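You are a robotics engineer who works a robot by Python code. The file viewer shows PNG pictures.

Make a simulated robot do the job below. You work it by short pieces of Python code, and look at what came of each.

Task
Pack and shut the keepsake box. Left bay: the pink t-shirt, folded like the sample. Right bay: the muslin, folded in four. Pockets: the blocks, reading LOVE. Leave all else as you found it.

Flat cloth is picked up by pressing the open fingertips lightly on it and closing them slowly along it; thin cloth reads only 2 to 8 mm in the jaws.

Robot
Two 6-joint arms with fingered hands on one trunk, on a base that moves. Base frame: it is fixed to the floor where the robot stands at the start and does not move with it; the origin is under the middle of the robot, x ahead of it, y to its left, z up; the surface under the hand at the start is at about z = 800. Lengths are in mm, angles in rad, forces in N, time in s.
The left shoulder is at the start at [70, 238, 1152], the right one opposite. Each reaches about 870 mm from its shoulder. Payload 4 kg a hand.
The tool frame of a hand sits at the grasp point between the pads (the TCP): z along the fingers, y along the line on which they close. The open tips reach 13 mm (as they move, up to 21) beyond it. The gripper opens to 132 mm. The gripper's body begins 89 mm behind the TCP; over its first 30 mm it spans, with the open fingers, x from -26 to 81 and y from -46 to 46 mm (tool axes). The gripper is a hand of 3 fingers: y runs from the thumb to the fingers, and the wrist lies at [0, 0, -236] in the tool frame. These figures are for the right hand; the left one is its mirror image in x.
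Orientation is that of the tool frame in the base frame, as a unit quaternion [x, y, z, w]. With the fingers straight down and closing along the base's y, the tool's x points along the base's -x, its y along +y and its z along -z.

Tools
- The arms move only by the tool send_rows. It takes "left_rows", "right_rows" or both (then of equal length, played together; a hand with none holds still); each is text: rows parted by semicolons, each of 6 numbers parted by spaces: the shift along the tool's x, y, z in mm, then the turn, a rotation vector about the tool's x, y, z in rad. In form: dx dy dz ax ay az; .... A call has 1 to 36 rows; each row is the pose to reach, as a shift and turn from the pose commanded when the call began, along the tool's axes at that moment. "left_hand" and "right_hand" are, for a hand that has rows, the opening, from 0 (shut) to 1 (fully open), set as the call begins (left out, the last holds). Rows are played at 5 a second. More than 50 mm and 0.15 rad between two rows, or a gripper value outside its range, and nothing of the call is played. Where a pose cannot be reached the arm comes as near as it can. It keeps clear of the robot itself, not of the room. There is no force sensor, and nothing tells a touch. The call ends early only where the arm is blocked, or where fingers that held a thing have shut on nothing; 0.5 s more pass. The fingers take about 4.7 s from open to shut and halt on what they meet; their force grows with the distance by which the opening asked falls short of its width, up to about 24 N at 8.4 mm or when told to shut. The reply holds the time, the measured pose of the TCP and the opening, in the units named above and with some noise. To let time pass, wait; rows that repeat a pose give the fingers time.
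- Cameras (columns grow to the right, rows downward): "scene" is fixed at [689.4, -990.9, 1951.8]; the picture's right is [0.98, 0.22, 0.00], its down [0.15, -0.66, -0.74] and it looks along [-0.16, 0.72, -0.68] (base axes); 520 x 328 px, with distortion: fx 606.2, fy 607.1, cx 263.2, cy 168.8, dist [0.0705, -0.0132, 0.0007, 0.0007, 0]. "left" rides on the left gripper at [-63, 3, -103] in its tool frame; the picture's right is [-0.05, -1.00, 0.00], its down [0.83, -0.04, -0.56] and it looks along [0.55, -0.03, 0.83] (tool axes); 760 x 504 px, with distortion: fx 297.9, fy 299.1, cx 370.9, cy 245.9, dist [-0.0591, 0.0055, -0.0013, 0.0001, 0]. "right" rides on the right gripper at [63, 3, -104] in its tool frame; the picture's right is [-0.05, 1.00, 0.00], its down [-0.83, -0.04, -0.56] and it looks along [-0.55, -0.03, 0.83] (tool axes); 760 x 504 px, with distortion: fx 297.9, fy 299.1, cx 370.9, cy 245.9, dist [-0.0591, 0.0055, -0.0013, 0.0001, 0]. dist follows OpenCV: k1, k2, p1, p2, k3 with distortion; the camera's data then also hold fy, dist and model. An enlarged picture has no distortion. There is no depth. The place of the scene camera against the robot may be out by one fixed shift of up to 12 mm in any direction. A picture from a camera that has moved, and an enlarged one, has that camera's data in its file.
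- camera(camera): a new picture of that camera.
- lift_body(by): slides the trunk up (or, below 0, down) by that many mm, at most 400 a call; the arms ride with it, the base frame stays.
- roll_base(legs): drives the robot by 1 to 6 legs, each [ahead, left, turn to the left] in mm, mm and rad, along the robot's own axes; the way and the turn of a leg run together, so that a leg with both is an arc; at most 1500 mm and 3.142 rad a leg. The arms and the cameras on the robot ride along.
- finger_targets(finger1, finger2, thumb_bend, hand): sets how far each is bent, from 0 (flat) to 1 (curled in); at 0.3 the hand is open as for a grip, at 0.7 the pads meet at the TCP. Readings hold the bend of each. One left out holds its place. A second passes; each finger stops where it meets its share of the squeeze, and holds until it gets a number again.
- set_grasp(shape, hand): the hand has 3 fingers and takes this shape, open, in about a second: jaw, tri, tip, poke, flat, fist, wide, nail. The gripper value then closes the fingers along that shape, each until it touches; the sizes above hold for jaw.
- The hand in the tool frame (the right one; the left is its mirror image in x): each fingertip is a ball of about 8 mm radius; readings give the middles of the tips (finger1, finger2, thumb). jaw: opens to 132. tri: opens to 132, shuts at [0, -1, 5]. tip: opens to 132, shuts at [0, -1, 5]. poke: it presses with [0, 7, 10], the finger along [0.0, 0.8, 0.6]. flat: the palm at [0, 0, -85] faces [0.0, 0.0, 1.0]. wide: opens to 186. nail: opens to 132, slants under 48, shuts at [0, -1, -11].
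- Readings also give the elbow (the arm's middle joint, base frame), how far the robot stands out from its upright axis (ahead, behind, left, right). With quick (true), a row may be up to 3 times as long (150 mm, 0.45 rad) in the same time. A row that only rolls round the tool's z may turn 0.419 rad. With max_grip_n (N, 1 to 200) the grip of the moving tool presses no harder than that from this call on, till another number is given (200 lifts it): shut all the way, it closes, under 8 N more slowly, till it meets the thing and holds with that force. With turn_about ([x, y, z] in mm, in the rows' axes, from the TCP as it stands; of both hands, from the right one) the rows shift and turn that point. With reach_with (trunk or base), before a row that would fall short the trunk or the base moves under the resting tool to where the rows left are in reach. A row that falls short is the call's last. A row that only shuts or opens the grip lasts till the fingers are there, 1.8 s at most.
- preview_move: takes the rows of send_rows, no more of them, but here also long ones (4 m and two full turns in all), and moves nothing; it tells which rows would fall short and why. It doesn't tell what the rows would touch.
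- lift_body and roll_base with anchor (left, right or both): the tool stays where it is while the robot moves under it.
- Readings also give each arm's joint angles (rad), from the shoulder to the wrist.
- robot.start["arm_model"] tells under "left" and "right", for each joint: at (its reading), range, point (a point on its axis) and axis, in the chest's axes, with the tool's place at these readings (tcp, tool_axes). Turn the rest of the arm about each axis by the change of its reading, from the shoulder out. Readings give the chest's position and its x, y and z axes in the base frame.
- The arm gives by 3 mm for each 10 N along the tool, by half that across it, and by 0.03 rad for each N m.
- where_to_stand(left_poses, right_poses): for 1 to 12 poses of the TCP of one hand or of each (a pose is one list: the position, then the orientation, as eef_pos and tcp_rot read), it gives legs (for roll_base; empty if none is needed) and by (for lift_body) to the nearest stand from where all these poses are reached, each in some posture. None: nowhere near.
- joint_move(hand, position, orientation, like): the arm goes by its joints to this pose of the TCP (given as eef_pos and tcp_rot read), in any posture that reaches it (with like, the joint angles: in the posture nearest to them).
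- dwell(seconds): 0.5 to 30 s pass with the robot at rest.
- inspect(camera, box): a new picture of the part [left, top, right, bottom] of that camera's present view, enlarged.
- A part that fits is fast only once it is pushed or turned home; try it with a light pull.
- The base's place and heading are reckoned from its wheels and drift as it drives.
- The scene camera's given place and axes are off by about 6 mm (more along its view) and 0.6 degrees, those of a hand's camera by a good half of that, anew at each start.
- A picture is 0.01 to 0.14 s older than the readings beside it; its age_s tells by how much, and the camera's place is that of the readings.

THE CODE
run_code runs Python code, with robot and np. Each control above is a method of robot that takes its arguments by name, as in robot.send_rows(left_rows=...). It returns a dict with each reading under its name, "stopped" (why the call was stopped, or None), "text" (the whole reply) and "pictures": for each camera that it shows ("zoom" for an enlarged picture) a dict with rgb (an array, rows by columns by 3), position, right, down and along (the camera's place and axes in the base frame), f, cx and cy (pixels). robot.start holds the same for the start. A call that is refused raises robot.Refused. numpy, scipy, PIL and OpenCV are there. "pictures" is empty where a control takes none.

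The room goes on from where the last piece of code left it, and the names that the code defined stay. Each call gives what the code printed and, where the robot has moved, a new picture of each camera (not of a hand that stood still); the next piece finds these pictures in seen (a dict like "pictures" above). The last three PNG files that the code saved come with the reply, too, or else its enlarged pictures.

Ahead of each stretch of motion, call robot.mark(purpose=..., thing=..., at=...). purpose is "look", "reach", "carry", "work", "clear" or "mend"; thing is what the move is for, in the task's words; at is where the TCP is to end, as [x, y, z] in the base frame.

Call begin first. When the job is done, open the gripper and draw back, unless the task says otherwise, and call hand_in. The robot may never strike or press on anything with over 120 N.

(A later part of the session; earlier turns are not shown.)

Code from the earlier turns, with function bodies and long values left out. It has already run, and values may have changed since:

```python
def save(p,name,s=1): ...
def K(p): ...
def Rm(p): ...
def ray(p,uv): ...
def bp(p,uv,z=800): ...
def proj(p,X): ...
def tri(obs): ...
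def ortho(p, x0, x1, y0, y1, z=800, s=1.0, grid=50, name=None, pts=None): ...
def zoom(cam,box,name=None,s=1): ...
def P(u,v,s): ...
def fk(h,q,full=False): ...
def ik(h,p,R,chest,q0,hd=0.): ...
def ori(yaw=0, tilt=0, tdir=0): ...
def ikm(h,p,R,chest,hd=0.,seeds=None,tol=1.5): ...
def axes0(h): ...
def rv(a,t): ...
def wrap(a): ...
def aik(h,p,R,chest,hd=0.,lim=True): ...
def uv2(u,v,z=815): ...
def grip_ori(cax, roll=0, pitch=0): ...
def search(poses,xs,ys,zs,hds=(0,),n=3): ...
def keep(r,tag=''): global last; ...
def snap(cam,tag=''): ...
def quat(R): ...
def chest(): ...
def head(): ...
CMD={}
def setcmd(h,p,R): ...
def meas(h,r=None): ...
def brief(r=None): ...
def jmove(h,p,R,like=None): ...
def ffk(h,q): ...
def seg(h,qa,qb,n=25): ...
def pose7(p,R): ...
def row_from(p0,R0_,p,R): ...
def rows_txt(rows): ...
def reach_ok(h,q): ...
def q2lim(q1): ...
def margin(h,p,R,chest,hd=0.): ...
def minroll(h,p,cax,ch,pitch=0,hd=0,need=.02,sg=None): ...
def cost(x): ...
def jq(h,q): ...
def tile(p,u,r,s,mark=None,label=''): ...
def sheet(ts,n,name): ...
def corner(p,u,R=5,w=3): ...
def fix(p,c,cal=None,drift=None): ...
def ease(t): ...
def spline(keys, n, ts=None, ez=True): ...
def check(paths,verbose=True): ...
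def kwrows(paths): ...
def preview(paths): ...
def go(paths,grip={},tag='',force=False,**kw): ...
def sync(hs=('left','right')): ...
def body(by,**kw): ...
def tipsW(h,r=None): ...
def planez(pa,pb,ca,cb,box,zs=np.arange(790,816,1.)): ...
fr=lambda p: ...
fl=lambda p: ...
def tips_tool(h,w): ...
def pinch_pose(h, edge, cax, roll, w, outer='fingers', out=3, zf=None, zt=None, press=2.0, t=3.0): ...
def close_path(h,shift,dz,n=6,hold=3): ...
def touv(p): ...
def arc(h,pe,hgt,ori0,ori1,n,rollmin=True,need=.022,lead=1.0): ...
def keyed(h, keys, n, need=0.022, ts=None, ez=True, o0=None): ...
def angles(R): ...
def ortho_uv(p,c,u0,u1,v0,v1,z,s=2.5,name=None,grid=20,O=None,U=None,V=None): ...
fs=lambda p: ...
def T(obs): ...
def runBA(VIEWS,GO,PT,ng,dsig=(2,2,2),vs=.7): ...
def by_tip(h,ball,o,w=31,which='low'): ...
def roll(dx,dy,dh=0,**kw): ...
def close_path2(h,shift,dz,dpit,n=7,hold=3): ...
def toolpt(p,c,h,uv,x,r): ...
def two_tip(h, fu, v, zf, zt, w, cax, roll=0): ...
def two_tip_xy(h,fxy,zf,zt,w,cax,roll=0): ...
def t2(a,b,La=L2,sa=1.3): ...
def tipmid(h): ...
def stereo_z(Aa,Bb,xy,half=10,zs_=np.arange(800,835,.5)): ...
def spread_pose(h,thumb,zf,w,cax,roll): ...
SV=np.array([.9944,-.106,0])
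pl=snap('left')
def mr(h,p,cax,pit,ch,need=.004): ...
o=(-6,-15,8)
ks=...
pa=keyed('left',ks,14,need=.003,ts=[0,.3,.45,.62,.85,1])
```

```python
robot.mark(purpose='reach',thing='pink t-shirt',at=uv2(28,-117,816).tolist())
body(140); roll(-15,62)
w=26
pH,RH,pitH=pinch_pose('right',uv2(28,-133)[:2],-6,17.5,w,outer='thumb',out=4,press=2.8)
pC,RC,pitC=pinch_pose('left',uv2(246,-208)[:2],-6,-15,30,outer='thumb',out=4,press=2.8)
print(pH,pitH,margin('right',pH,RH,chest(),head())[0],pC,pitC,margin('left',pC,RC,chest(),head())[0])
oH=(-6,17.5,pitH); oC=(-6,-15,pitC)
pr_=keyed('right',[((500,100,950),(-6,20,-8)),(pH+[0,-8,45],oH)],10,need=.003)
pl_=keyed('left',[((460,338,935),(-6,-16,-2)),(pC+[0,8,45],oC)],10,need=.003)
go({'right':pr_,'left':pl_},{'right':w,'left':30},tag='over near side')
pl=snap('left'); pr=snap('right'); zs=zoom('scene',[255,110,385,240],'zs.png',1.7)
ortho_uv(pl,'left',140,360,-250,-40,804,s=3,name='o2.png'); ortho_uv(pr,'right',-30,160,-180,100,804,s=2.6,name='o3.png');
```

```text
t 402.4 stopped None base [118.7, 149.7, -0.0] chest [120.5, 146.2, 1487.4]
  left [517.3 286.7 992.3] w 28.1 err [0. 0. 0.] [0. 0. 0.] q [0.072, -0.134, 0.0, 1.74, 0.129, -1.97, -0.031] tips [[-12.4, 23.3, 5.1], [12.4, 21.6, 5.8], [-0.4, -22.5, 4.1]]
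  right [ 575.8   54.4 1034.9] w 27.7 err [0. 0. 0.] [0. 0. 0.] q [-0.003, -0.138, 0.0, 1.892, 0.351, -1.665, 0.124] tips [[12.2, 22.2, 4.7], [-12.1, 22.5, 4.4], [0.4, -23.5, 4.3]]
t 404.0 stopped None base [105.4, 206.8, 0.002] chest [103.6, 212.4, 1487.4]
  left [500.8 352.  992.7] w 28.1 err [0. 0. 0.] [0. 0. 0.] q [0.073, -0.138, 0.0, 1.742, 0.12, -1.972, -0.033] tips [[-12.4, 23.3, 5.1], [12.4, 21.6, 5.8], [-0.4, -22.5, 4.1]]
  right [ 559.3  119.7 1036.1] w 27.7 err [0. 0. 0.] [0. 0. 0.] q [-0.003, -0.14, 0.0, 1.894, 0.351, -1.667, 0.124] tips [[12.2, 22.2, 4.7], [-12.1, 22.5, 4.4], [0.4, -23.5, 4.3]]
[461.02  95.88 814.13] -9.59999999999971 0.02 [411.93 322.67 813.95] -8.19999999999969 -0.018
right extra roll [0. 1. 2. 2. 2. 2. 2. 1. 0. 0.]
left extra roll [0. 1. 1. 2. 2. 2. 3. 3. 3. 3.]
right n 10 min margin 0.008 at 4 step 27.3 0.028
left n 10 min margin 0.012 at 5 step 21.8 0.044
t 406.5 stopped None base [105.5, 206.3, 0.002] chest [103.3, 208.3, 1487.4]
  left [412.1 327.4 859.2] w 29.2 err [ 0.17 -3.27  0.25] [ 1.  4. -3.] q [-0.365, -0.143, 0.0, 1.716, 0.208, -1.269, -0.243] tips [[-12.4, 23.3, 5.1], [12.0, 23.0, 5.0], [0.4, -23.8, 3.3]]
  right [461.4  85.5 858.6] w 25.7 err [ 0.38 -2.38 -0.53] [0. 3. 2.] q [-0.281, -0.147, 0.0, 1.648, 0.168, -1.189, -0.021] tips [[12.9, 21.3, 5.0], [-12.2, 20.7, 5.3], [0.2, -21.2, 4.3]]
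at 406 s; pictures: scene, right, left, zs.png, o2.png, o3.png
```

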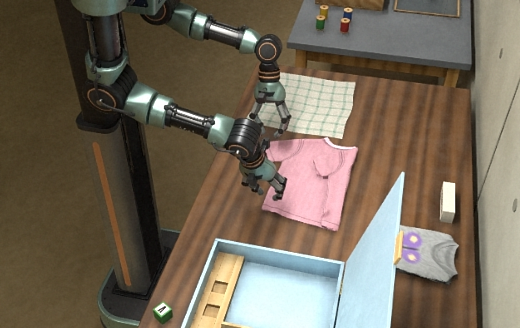

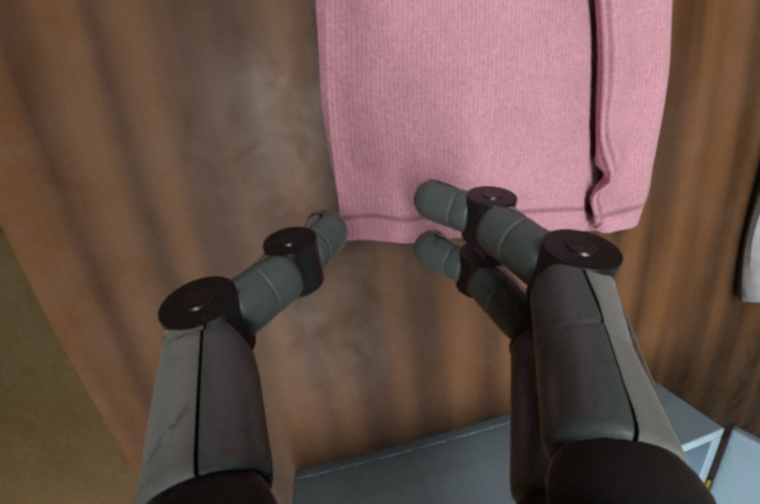

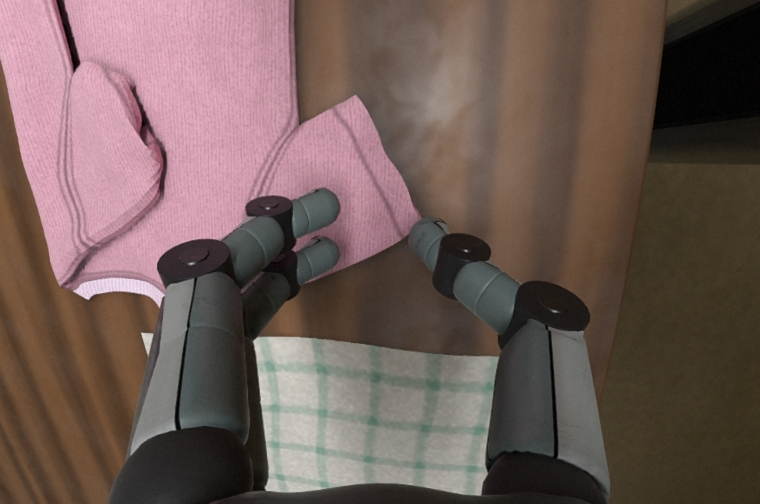

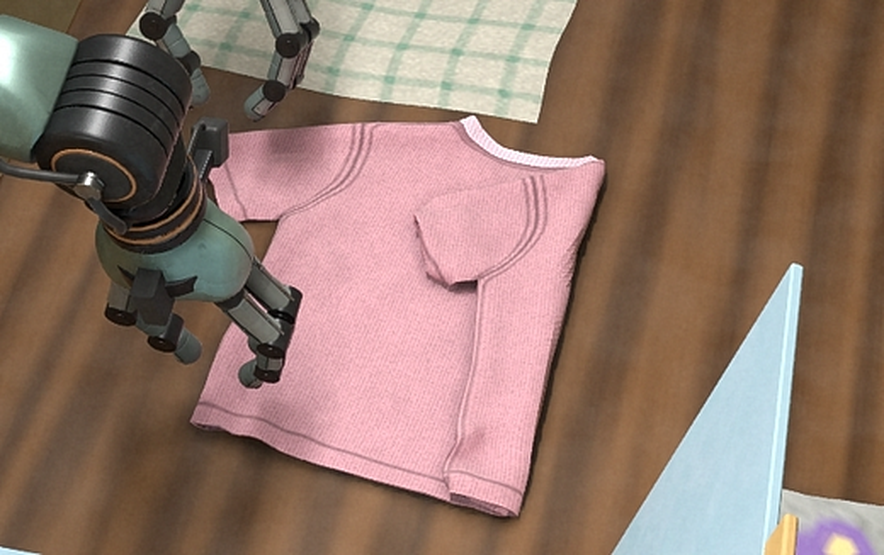

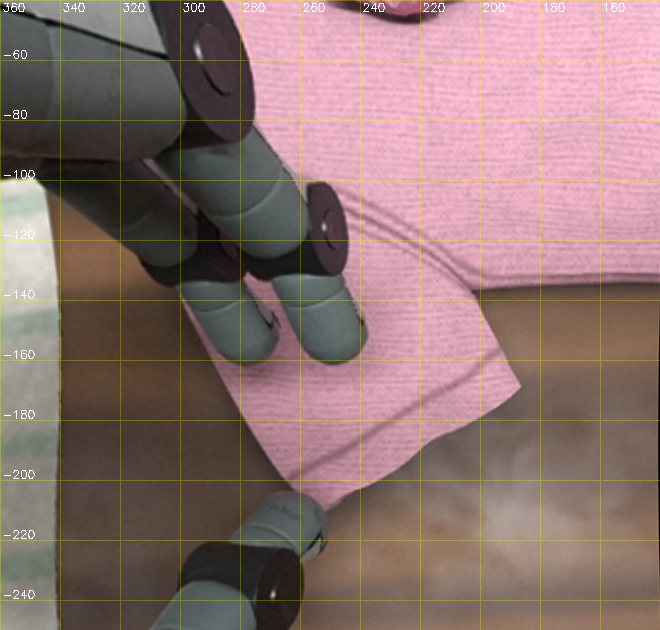

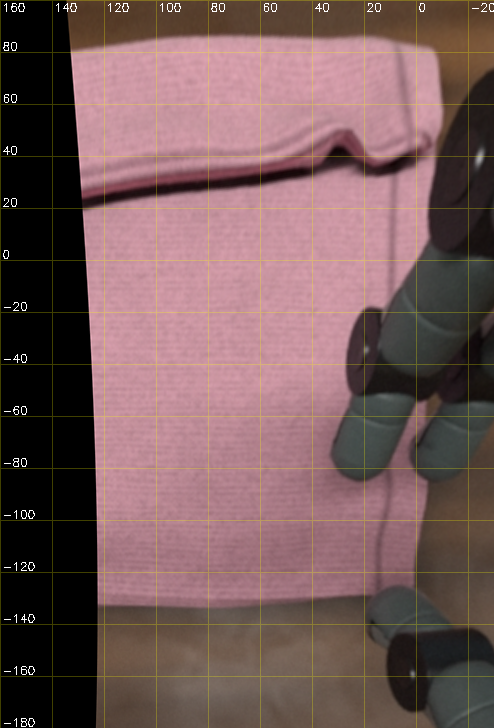

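```python
Q_=fix(zs,'scene')
for uv in [(518,514),(535,430),(552,350),(570,275),(588,225),(604,168),(592,156),(470,117)]:
    print(uv,touv(bp(Q_,P(*uv,1.7),808)).round())
pH,RH,pitH=pinch_pose('right',uv2(28,-131)[:2],-6,17.5,26,outer='thumb',out=5,press=2.8)
pC,RC,pitC=pinch_pose('left',uv2(248,-208)[:2],-6,-16.5,30,outer='thumb',out=5,press=2.8)
print(margin('right',pH,RH,chest(),head())[0],margin('left',pC,RC,chest(),head())[0])
oH=(-6,17.5,pitH); oC=(-6,-16.5,pitC)
pr_=keyed('right',[(pH+[0,0,9],oH),(pH,oH)],6,need=0,ts=[0,.65,1])
pl_=keyed('left',[(pC+[0,0,9],oC),(pC,oC)],6,need=0,ts=[0,.65,1])
go({'right':pr_,'left':pl_},tag='on near side')
for h in ('right','left'): print(h,[np.r_[touv(t),t[2]].round(1) for t in tipsW(h)])
```

```text
(518, 514) [-7. 75.]
(535, 430) [63. 68.]
(552, 350) [134.  62.]
(570, 275) [206.  57.]
(588, 225) [257.  57.]
(604, 168) [318.  55.]
(592, 156) [327.  44.]
(470, 117) [340. -45.]
0.01 0.016
right n 6 min margin 0.003 at 1 step 11.6 0.0
left n 6 min margin 0.01 at 2 step 11.4 0.01
t 408.2 stopped None base [105.4, 206.3, 0.002] chest [100.2, 208.6, 1487.8]
  left [409.9 321.9 817.8] w 29.6 err [-1.21 -2.97  3.75] [-3.  7.  3.] q [-0.323, -0.15, 0.0, 1.541, 0.187, -1.129, -0.253] tips [[-12.4, 23.3, 5.1], [12.0, 23.0, 5.0], [-0.5, -22.5, 3.1]]
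  right [460.7  93.9 818.1] w 26.5 err [-1.31 -1.87  3.97] [ 4.  6. -2.] q [-0.225, -0.143, 0.0, 1.459, 0.18, -1.061, -0.037] tips [[12.9, 21.3, 5.0], [-12.2, 20.7, 5.3], [-0.1, -20.9, 3.6]]
right [array([ 38.6, -94.4, 820.7]), array([ 14.8, -93.8, 812.8]), array([  25.8, -135.7,  811.3])]
left [array([ 232.9, -166.9,  819.8]), array([ 256.3, -166.4,  812.9]), array([ 244.6, -212.1,  811.8])]
at 408 s; pictures: scene, right, left
```

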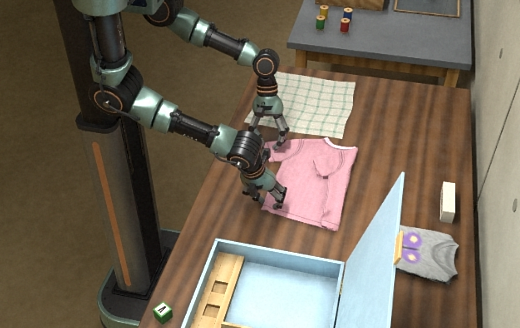

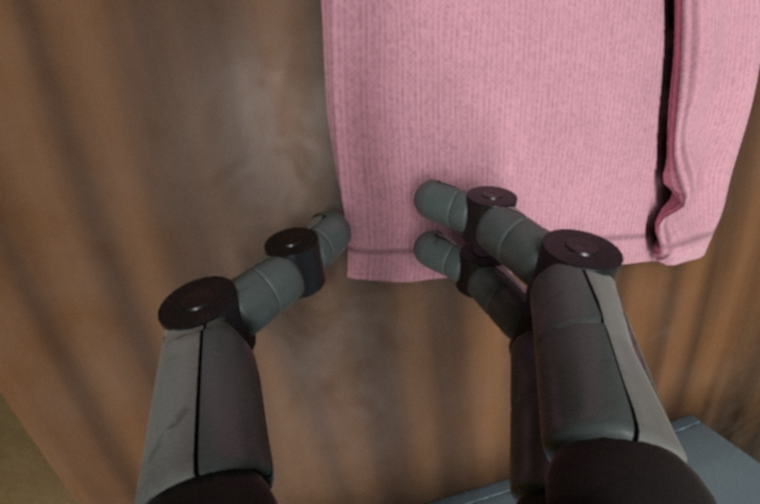

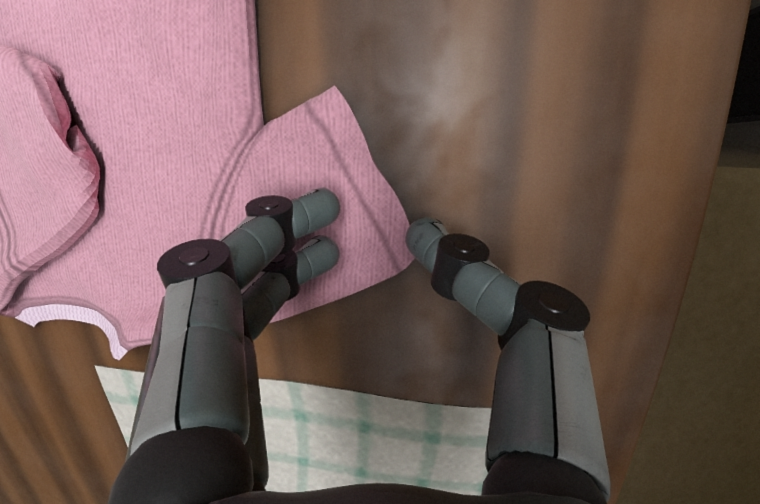

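```python
def close_fix(h,w0,zt,zf,n,hold=3,pmin=-18,keep='fingers',slide=0.):
    # close with one side kept in place; the pitch keeps the thumb at zt and the lower finger at zf
    p,R=CMD[h]; o=angles(R); Q=tips_tool(h,w0)@R.T; ref=(p+Q[:2].mean(0)) if keep=='fingers' else p+Q[2]
    d=np.array([np.cos(np.radians(o[0])),np.sin(np.radians(o[0])),0]); out=[]
    for i in range(n+hold):
        f=min(1,(i+1)/n); w=w0*(1-f)+2*f; T_=tips_tool(h,w); best=None
        for pit in np.arange(pmin,-pmin,.1):
            Rr=grip_ori(o[0],o[1],pit); Q=T_@Rr.T; e=abs(Q[:2,2].min()-Q[2,2]-(zf-zt))
            if best is None or e<best[0]: best=(e,Rr,Q)
        _,Rr,Q=best; q=ref+d*slide*f-(Q[:2].mean(0) if keep=='fingers' else Q[2]); q[2]=(zf-Q[:2,2].min()+zt-Q[2,2])/2
        out.append((q,Rr))
    return out
go({'right':close_fix('right',26,806.3,809.8,6),'left':close_fix('left',30,806.3,809.8,6)},{'right':0,'left':0},tag='pinch near side')
for h in ('right','left'): print(h,[np.r_[touv(t),t[2]].round(1) for t in tipsW(h)])
zoom('left',[230,130,500,360],'zl0.png',1.0); zoom('right',[250,130,520,360],'zr0.png',1.0);
```

```text
right n 9 min margin 0.004 at 4 step 1.9 0.035
left n 9 min margin 0.017 at 0 step 2.3 0.051
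t 410.5 stopped None base [105.5, 206.3, 0.002] chest [100.8, 208.7, 1487.4]
  left [424.2 321.2 816.9] w 0.0 err [-0.28 -2.26  2.92] [ 4. -2. -3.] q [-0.377, -0.148, 0.0, 1.552, 0.246, -0.929, -0.353] tips [[-12.0, 0.6, 6.0], [11.8, 3.7, 6.0], [0.8, -7.5, 4.5]]
  right [473.9  91.8 817.7] w 0.0 err [ 0.46 -2.77  3.65] [ 2. -3. -4.] q [-0.278, -0.15, 0.0, 1.473, 0.194, -0.874, -0.105] tips [[11.8, 3.7, 6.1], [-12.1, 4.9, 5.9], [0.2, -6.9, 4.2]]
right [array([ 37.2, -98. , 816.7]), array([ 14.3, -94.7, 810.4]), array([  25.6, -107.6,  811.8])]
left [array([ 233.7, -174.7,  814.8]), array([ 256.6, -169.6,  809.4]), array([ 246.5, -181.7,  810.3])]
at 412 s; pictures: scene, right, left, zl0.png, zr0.png
```

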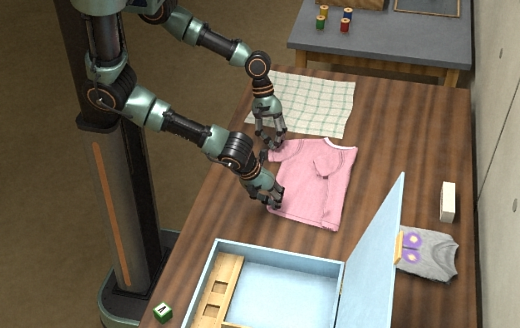

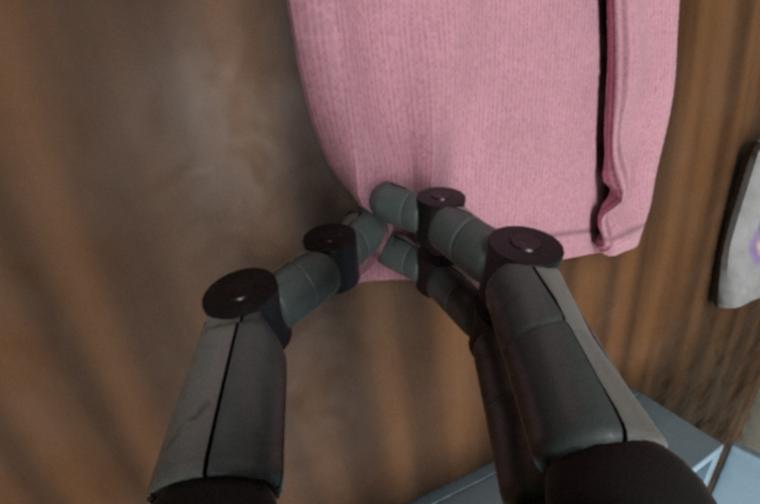

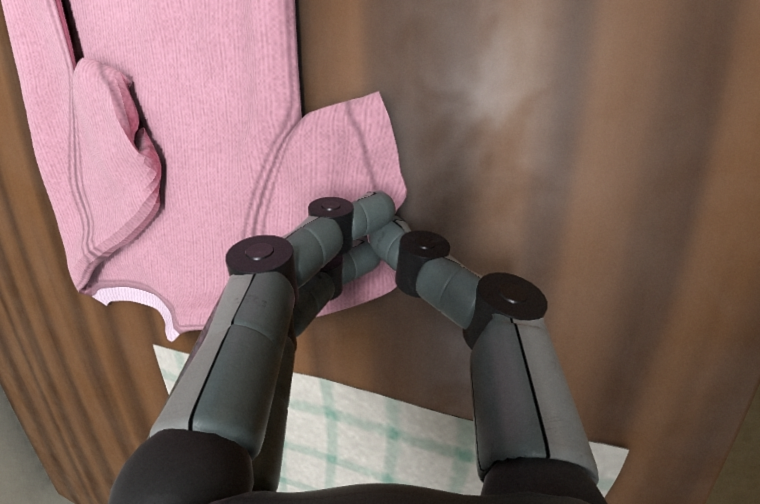

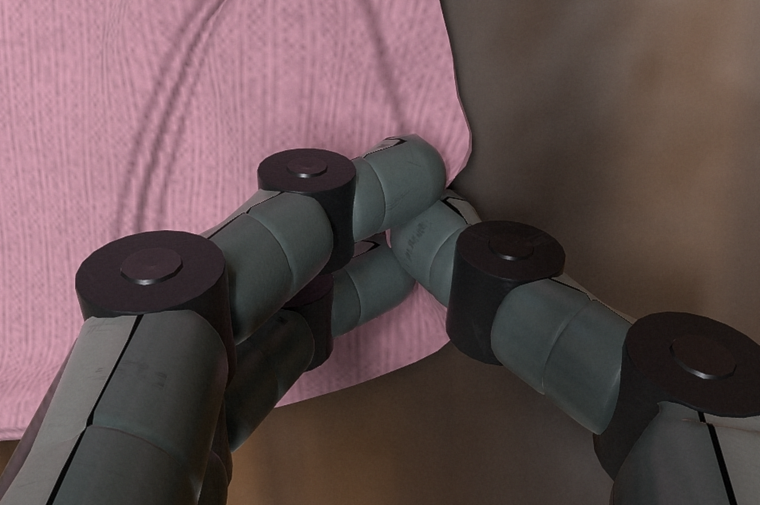

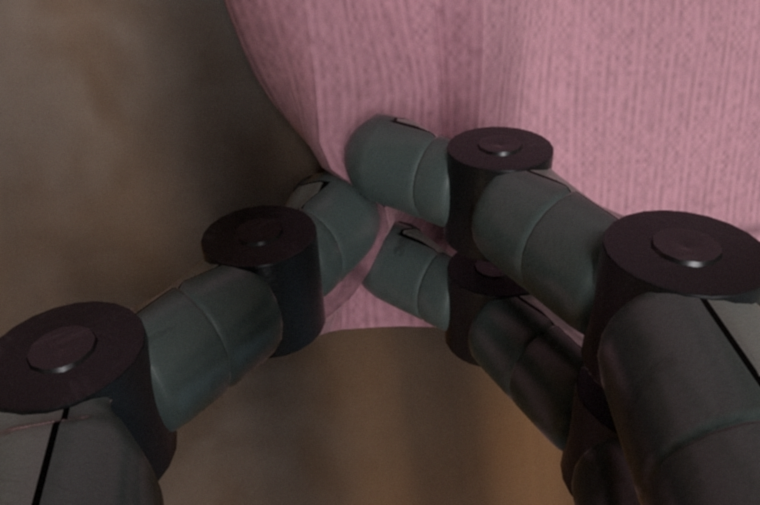

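```python
robot.mark(purpose='work',thing='pink t-shirt',at=uv2(248,10,832).tolist())
pr_=keyed('right',[(uv2(28,-100,826),(-6,17.5,-14)),(uv2(28,-94,843),(-6,17.5,-6))],5,need=.003)
pl_=keyed('left',[(uv2(248,-174,828),(-6,-16.5,-14)),(uv2(248,-150,866),(-6,-16.5,-6))],5,need=.003)
go({'right':pr_,'left':pl_},tag='near fold 1')
zs=zoom('scene',[245,110,375,240],'zs.png',1.7)
```

```text
left extra roll [0. 1. 2. 2. 2.]
right n 5 min margin 0.003 at 0 step 8.0 0.056
left n 5 min margin 0.007 at 4 step 15.4 0.056
t 413.8 stopped None base [105.5, 206.3, 0.002] chest [103.9, 208.5, 1487.4]
  left [451.4 317.1 865. ] w 0.0 err [ 1.27 -2.41 -1.  ] [1. 2. 1.] q [-0.229, -0.159, 0.0, 1.625, 0.183, -1.344, -0.201] tips [[-12.1, 1.1, 5.8], [11.8, 3.7, 6.0], [0.8, -7.5, 4.5]]
  right [483.3  92.4 842.3] w 0.0 err [ 0.81 -2.41 -0.7 ] [-1. -2. -4.] q [-0.162, -0.143, 0.0, 1.497, 0.166, -1.206, 0.012] tips [[11.8, 3.7, 6.1], [-12.1, 4.9, 5.9], [0.2, -6.9, 4.2]]
at 415 s; pictures: scene, right, left, zs.png
```

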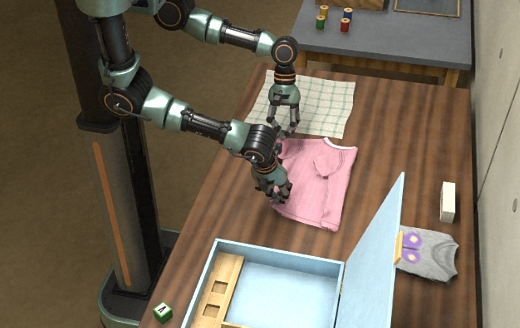

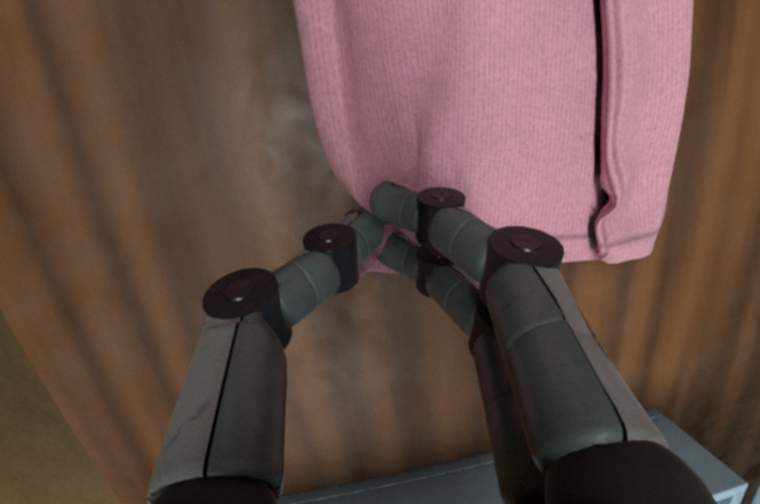

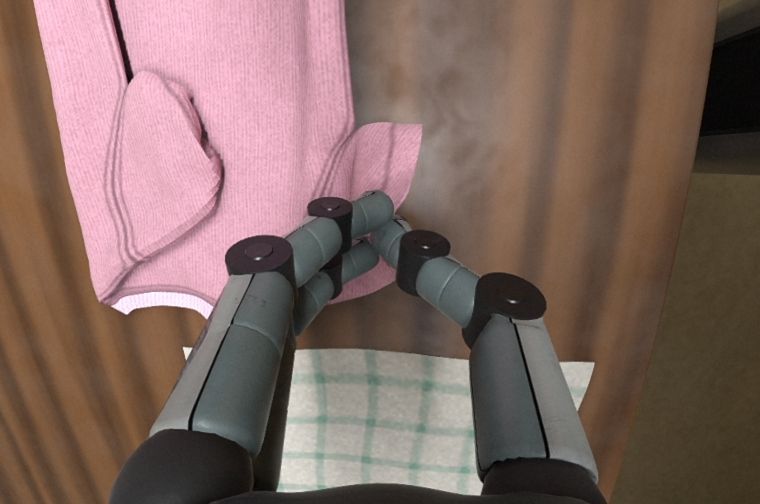

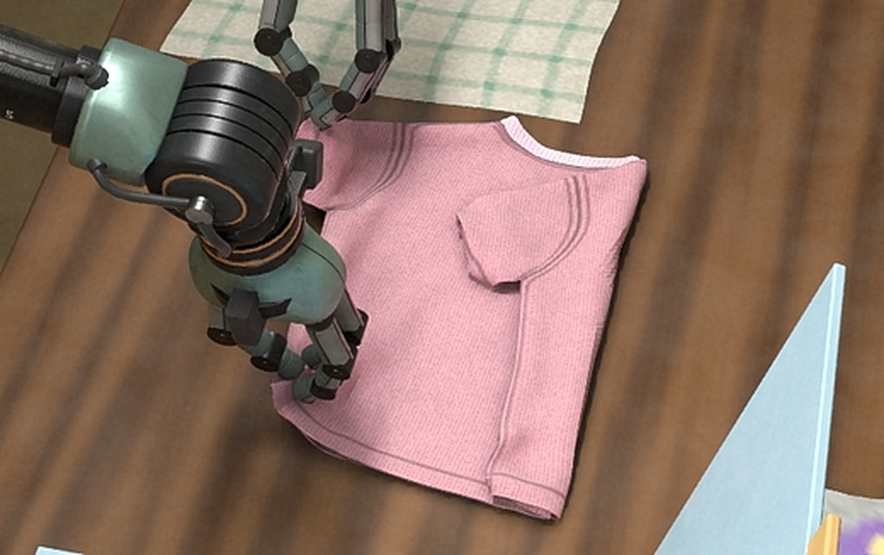

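```python
pr_=keyed('right',[(uv2(28,-78,852),(-6,17,3)),(uv2(28,-62,850),(-6,16,10))],7,need=.003)
pl_=keyed('left',[(uv2(248,-100,898),(-6,-18,2)),(uv2(248,-45,888),(-6,-16,10))],7,need=.003)
go({'right':pr_,'left':pl_},tag='near fold 2')
body(-95,anchor='both')
pr_=keyed('right',[(uv2(28,-50,842),(-6,15,20)),(uv2(28,-44,829),(-6,14,28))],6,need=.003)
pl_=keyed('left',[(uv2(248,-16,864),(-6,-12,16)),(uv2(248,-4,836),(-6,-9,20))],6,need=.003)
go({'right':pr_,'left':pl_},tag='near fold 3')
pl=snap('left'); pr=snap('right'); zs=zoom('scene',[255,110,385,240],'zs.png',1.7)
ortho_uv(pl,'left',120,380,-130,130,810,s=2.8,name='o2.png'); ortho_uv(pr,'right',-30,200,-130,130,810,s=2.8,name='o3.png');
```

```text
left extra roll [1. 1. 1. 1. 1. 1. 0.]
right n 7 min margin 0.015 at 0 step 6.1 0.053
left n 7 min margin 0.006 at 2 step 20.1 0.054
t 422.5 stopped None base [105.5, 206.3, 0.002] chest [105.2, 208.3, 1487.4]
  left [555.8 306.5 888.2] w 0.0 err [ 1.26 -1.88  0.2 ] [ 2. -0. -0.] q [0.304, -0.164, 0.0, 1.094, 0.112, -1.585, -0.028] tips [[-12.1, 1.0, 5.3], [11.8, 3.7, 6.0], [0.1, -7.3, 5.3]]
  right [515.   88.9 849.3] w 0.0 err [ 0.68 -2.52 -0.7 ] [ 1.  2. -2.] q [0.138, -0.105, 0.0, 1.199, 0.199, -1.473, 0.12] tips [[11.8, 3.7, 6.1], [-12.1, 4.9, 5.9], [0.2, -6.9, 4.2]]
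t 423.7 stopped None base [105.5, 206.3, 0.002] chest [105.4, 208.3, 1479.1]
  left [555.8 306.2 888.4] w 0.0 err [0. 0. 0.] [0. 0. 0.] q [0.295, -0.169, 0.0, 1.134, 0.106, -1.616, -0.024] tips [[-12.1, 1.0, 5.3], [11.8, 3.7, 6.0], [0.1, -7.3, 5.3]]
  right [515.2  88.9 849.5] w 0.0 err [0. 0. 0.] [0. 0. 0.] q [0.127, -0.106, 0.0, 1.237, 0.195, -1.503, 0.127] tips [[11.8, 3.7, 6.1], [-12.1, 4.9, 5.9], [0.2, -6.9, 4.2]]
right n 6 min margin -1 at 5 step 5.8 0.07
left n 6 min margin -1 at 3 step 14.1 0.047
left hand would fall short: row 4, 5, 6 (row 4: the arm is stretched; short by 3.0 mm and 0.0 rad; the last pose is in reach with the trunk moved by -150.0 mm; with reach_with the robot looks for a place from which the rows are in reach)
left fingertips at the last pose, as now bent (base frame): [[593.0, 291.0, 832.0], [597.0, 315.0, 827.0], [585.0, 304.0, 834.0]]
right fingertips at the last pose, as now bent (base frame): [[535.0, 102.0, 825.0], [531.0, 79.0, 819.0], [524.0, 91.0, 829.0]]
Traceback (most recent call last):
  File "code156", line 7, in <module>
    go({'right':pr_,'left':pl_},tag='near fold 3')
    ~~^^^^^^^^^^^^^^^^^^^^^^^^^^^^^^^^^^^^^^^^^^^^
  File "code30", line 34, in go
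    if not preview(paths) and not force: raise RuntimeError('falls short')
                                         ^^^^^^^^^^^^^^^^^^^^^^^^^^^^^^^^^
RuntimeError: falls short
at 424 s; pictures: scene, right, left
```

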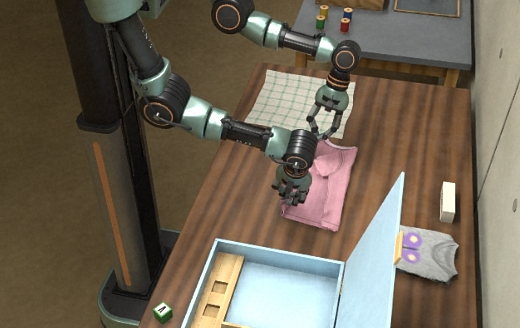

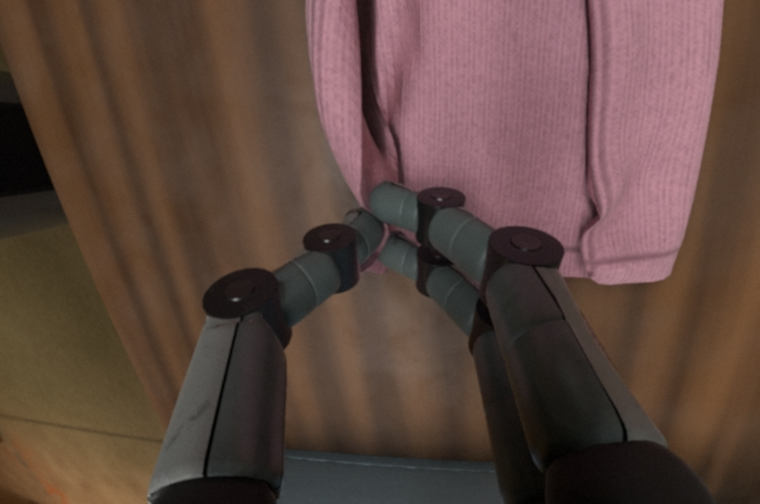

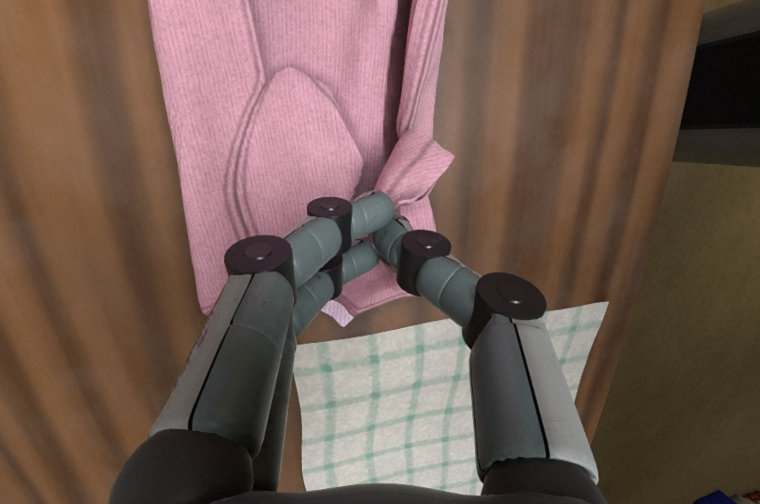

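```python
lo=np.array([105.4,208.3,1385])
print([ (r_,margin('left',uv2(248,-22,872),grip_ori(-6,-r_,14),lo,head())[0],margin('left',uv2(248,-22,872),grip_ori(-6,-r_,14),chest(),head())[0]) for r_ in (14,16,18,20,22)])
print([ (r_,margin('right',uv2(28,-54,845),grip_ori(-6,r_,16),lo,head())[0]) for r_ in (14,16,18,20)])
pr_=keyed('right',[(uv2(28,-54,845),(-6,17,16))],3,need=.003)
pl_=keyed('left',[(uv2(248,-22,872),(-6,-18,14))],3,need=.003)
go({'right':pr_,'left':pl_},tag='near fold 3')
body(-94,anchor='both')
pr_=keyed('right',[(uv2(28,-44,829),(-6,15,28))],5,need=.003)
pl_=keyed('left',[(uv2(248,-9,854),(-6,-13,18)),(uv2(248,-4,836),(-6,-9,20))],5,need=.003)
go({'right':pr_,'left':pl_},tag='near fold 4')
pl=snap('left'); pr=snap('right'); zs=zoom('scene',[255,110,385,240],'zs.png',1.7)
ortho_uv(pl,'left',120,380,-130,130,810,s=2.8,name='o2.png'); ortho_uv(pr,'right',-30,200,-130,130,810,s=2.8,name='o3.png');
```

```text
[(14, -0.002, 0.056), (16, 0.016, 0.071), (18, 0.034, 0.086), (20, 0.051, 0.101), (22, 0.068, 0.115)]
[(14, 0.021), (16, 0.04), (18, 0.06), (20, 0.08)]
right n 3 min margin 0.062 at 0 step 3.7 0.045
left n 3 min margin 0.028 at 0 step 11.8 0.034
t 430.7 stopped None base [105.5, 206.3, 0.002] chest [104.8, 208.3, 1479.2]
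  left [576.3 306.1 871.8] w 0.0 err [-1.11  0.16 -0.2 ] [ 5. -1. -1.] q [0.476, -0.134, 0.0, 0.796, 0.183, -1.525, -0.024] tips [[-12.3, 0.9, 5.0], [11.8, 3.7, 6.0], [0.1, -7.3, 5.3]]
  right [520.9  90.4 845.4] w 0.0 err [-1.37 -0.17  0.4 ] [-3. -4.  2.] q [0.241, -0.089, 0.0, 1.061, 0.243, -1.532, 0.14] tips [[11.8, 3.7, 6.1], [-12.1, 4.9, 5.9], [0.2, -6.9, 4.2]]
t 433.2 stopped None base [105.5, 206.3, 0.002] chest [105.5, 208.3, 1385.3]
  left [577.3 305.6 871.8] w 0.0 err [0. 0. 0.] [0. 0. 0.] q [0.393, -0.166, 0.0, 1.225, 0.157, -1.866, 0.042] tips [[-12.2, -0.6, 5.1], [11.8, 3.7, 6.0], [0.1, -7.3, 5.3]]
  right [522.2  90.4 844.8] w 0.0 err [0. 0. 0.] [0. 0. 0.] q [0.176, -0.113, 0.0, 1.447, 0.225, -1.845, 0.215] tips [[11.8, 3.7, 6.1], [-12.1, 4.9, 5.9], [0.2, -6.9, 4.2]]
right n 5 min margin 0.053 at 0 step 5.0 0.057
left n 5 min margin 0.033 at 0 step 10.4 0.049
t 435.4 stopped None base [105.5, 206.3, 0.002] chest [105.8, 208.3, 1385.3]
  left [595.3 303.6 835.9] w 0.0 err [-0.01 -0.44 -0.1 ] [-4. -4.  0.] q [0.602, -0.202, 0.0, 0.771, 0.007, -1.721, 0.065] tips [[-12.2, -0.6, 5.1], [11.8, 3.7, 6.0], [0.1, -7.3, 5.3]]
  right [532.3  89.6 829.4] w 0.0 err [0.09 0.09 0.4 ] [ 3. -3. -2.] q [0.384, -0.091, 0.0, 1.063, 0.264, -1.873, 0.248] tips [[11.8, 3.7, 6.1], [-12.1, 4.9, 5.9], [0.2, -6.9, 4.2]]
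at 437 s; pictures: scene, right, left, zs.png, o2.png, o3.png
```

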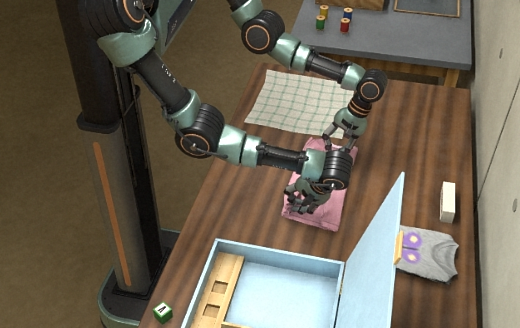

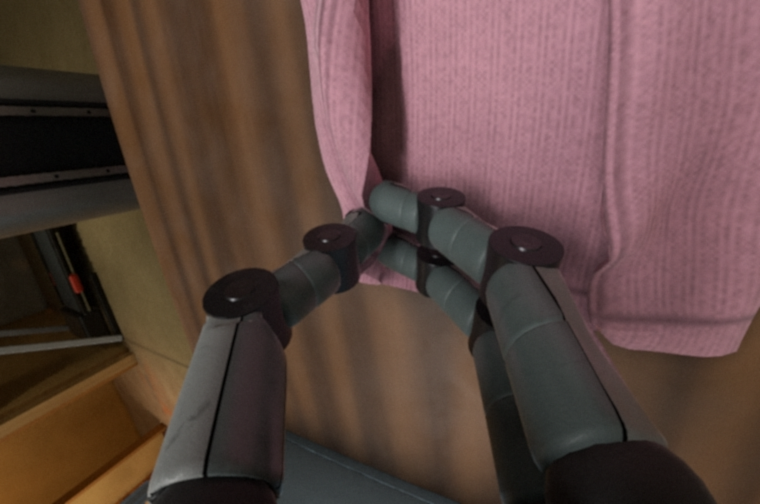

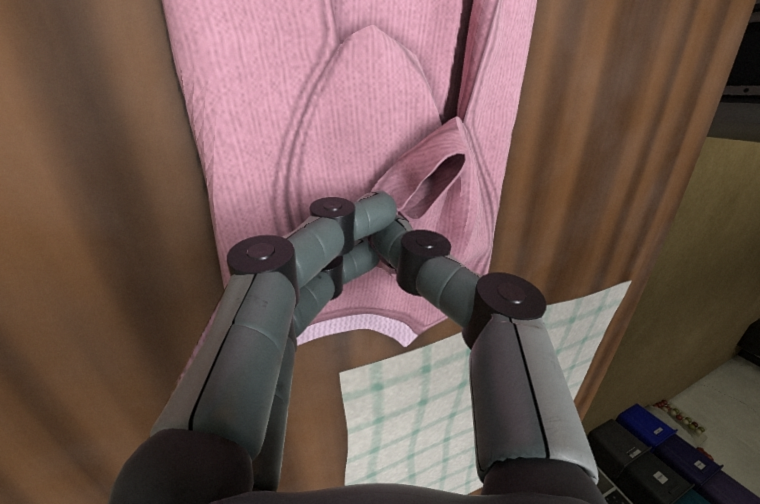

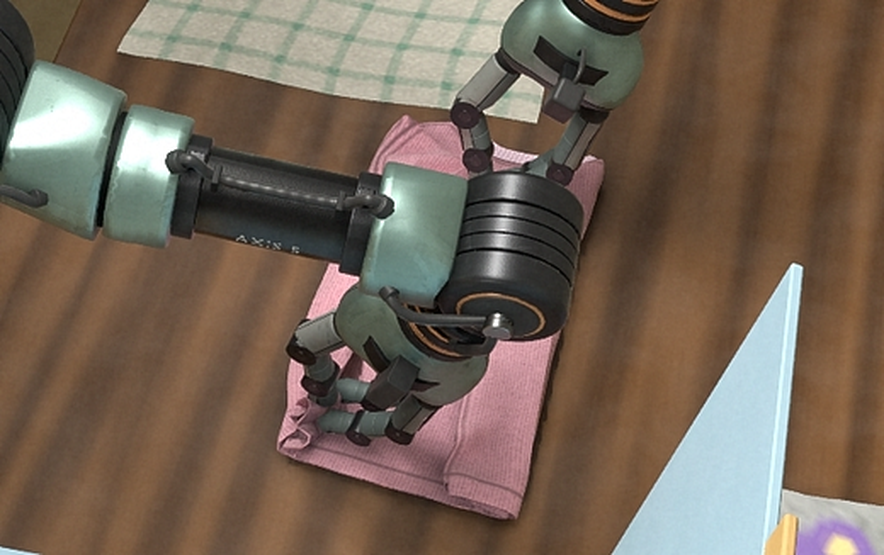

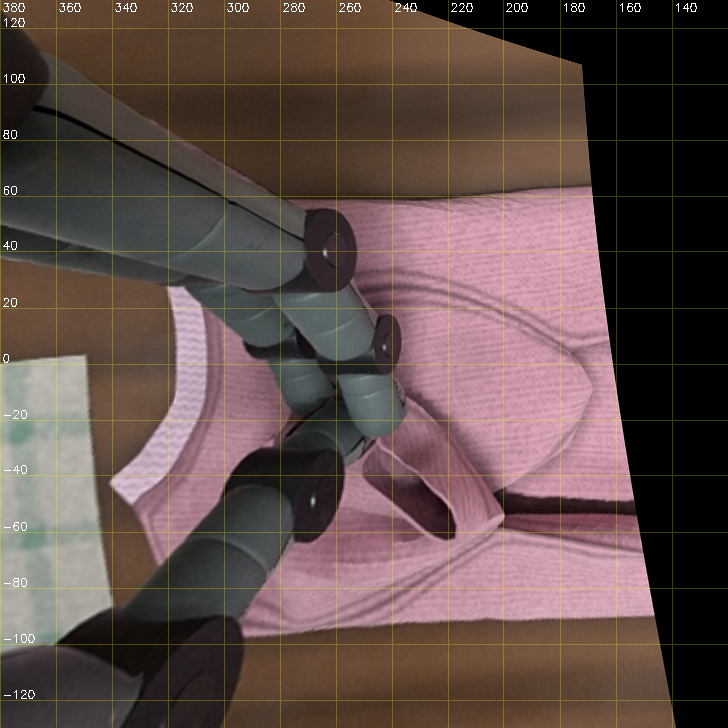

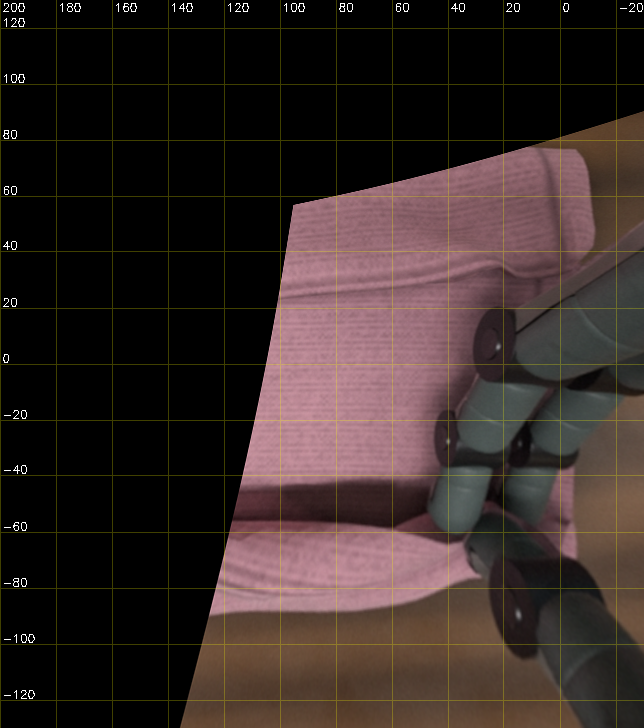

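```python
pr_=keyed('right',[(uv2(28,-27,826),(-6,14,28))],4,need=.003)
pl_=keyed('left',[(uv2(248,24,832),(-6,-8,18))],4,need=.003)
go({'right':pr_,'left':pl_},tag='near fold 5')
pl=snap('left'); pr=snap('right'); zs=zoom('scene',[255,110,385,240],'zs.png',1.7)
ortho_uv(pl,'left',120,380,-130,130,812,s=2.8,name='o2.png'); ortho_uv(pr,'right',-30,200,-130,130,812,s=2.8,name='o3.png');
```

```text
right n 4 min margin 0.108 at 0 step 5.4 0.005
left n 4 min margin 0.039 at 3 step 8.8 0.012
t 440.8 stopped None base [105.5, 206.3, 0.002] chest [106.1, 208.2, 1385.3]
  left [622.4 301.  831.8] w 0.0 err [-0.75 -0.07 -0.2 ] [-6.  3.  6.] q [0.745, -0.197, 0.0, 0.522, 0.017, -1.581, 0.073] tips [[-12.2, -0.6, 5.1], [11.8, 3.7, 6.0], [0.1, -7.3, 5.3]]
  right [548.8  87.7 826.4] w 0.0 err [-0.32 -0.01  0.4 ] [ 5. -1.  0.] q [0.459, -0.089, 0.0, 0.941, 0.253, -1.831, 0.236] tips [[11.8, 3.7, 6.1], [-12.1, 4.9, 5.9], [0.2, -6.9, 4.2]]
at 443 s; pictures: scene, right, left, zs.png, o2.png, o3.png
```

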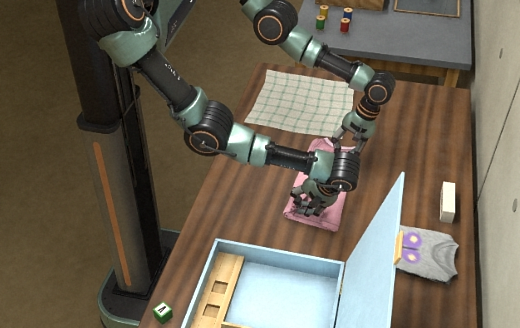

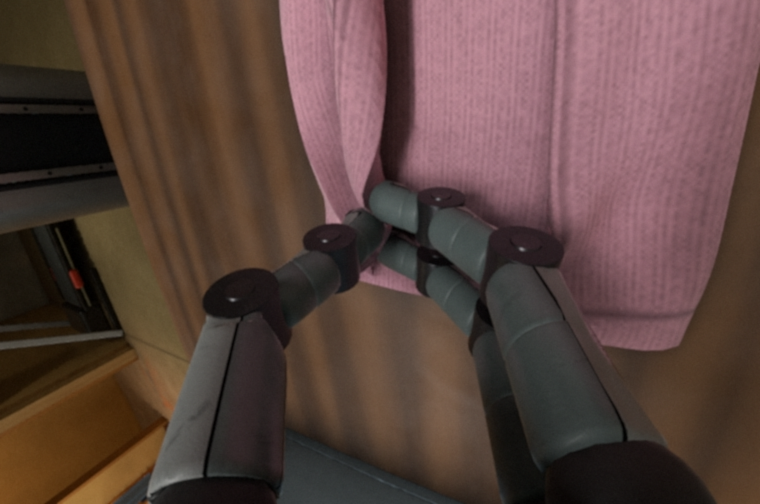

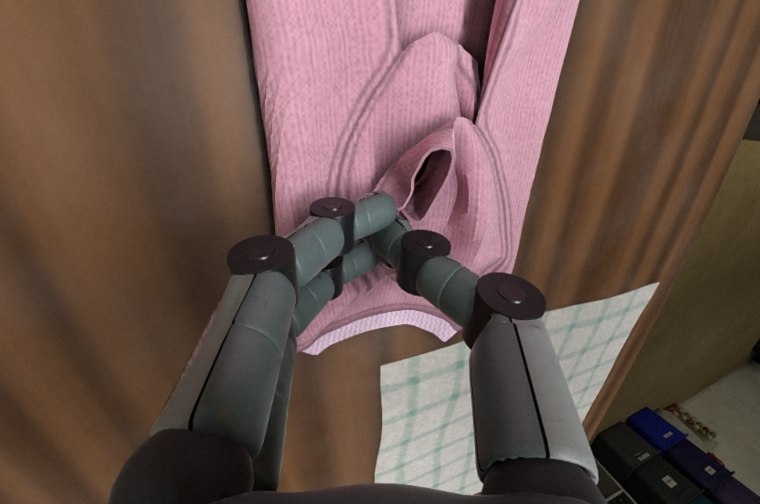

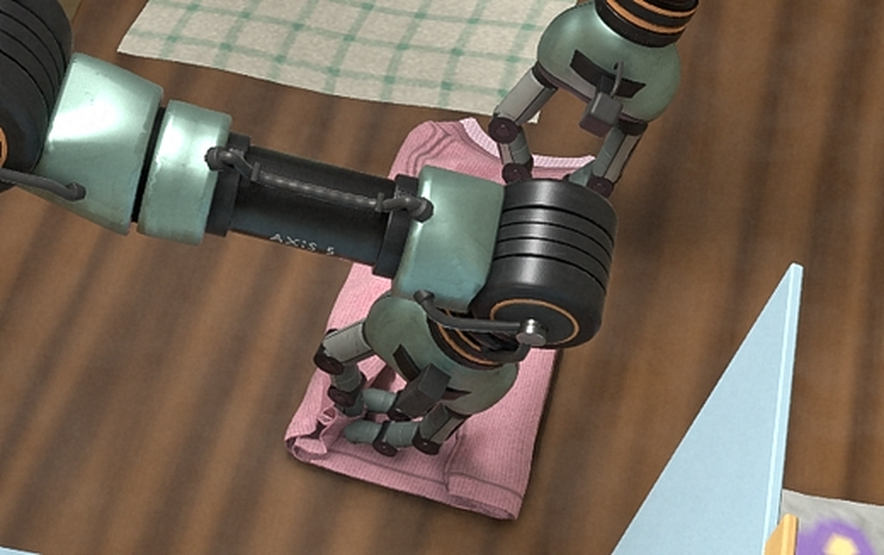

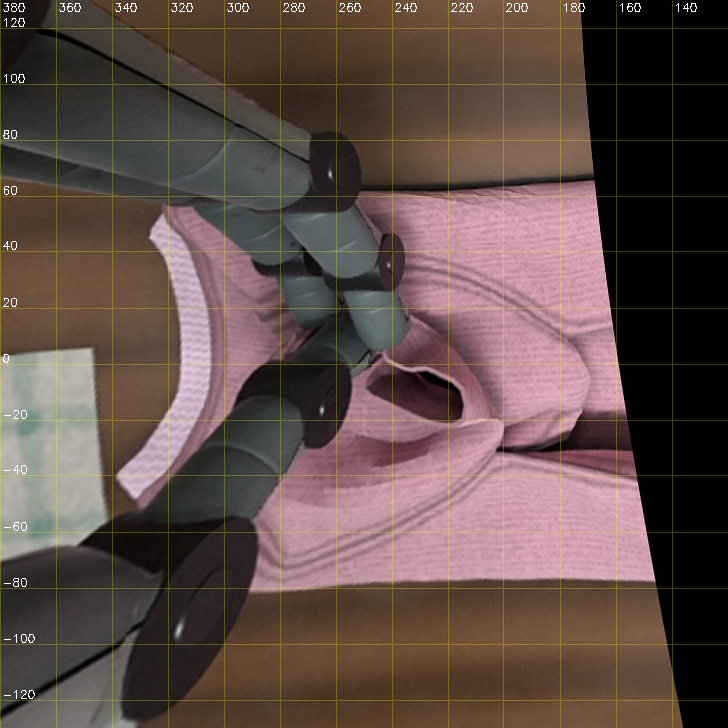

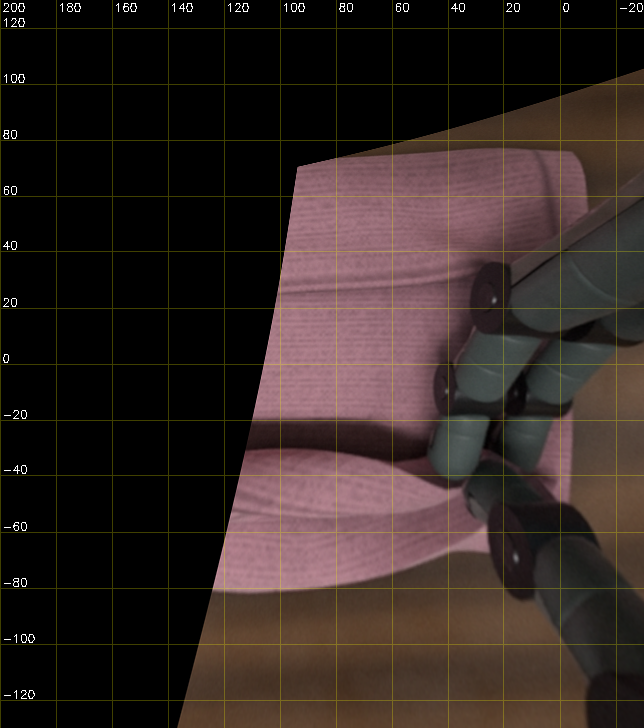

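```python
robot.mark(purpose='clear',thing='pink t-shirt',at=uv2(248,15,880).tolist())
out={}
for h,(u,v) in {'left':(248,24),'right':(28,-27)}.items():
    p,R=CMD[h]; o=angles(R); sg=1 if h=='right' else -1
    a=[(p+np.array([0,0,1.6*i])+SV*.8*i,R) for i in range(1,5)]
    kc=CMD[h]; CMD[h]=a[-1]
    a+=keyed(h,[(uv2(u-sg*3,v+8,858),(o[0],o[1],o[2]-6)),(uv2(u-sg*8,v-12,888),(-6,sg*(21 if h=='right' else 19),0))],6,need=.003); CMD[h]=kc
    out[h]=a
go(out,{'left':24,'right':24},tag='near fold release')
pl=snap('left'); pr=snap('right'); zs=zoom('scene',[270,180,350,235],'zs.png',1.7)
zl=zoom('left',[230,60,560,330],'zl.png',1.3); zr=zoom('right',[270,30,520,260],'zr.png',1.3)
```

```text
left n 10 min margin 0.005 at 7 step 11.5 0.088
right n 10 min margin 0.057 at 7 step 14.1 0.122
t 446.5 stopped None base [105.5, 206.3, 0.002] chest [105.8, 208.2, 1385.3]
  left [611.9 310.3 887.8] w 24.6 err [-0.17  0.01 -0.2 ] [-7.  5. -5.] q [0.328, -0.145, 0.0, 1.391, 0.202, -1.738, -0.03] tips [[-11.6, 19.7, 4.4], [11.4, 19.9, 4.3], [-0.7, -20.2, 4.4]]
  right [536.6  80.7 888.1] w 24.6 err [ 0.26 -0.32  0.1 ] [ 1. -3. -1.] q [0.024, -0.087, 0.0, 1.778, 0.283, -1.749, 0.164] tips [[12.6, 19.8, 5.2], [-12.1, 19.2, 5.4], [0.3, -20.7, 4.2]]
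at 447 s; pictures: scene, right, left, zs.png, zl.png, zr.png
```

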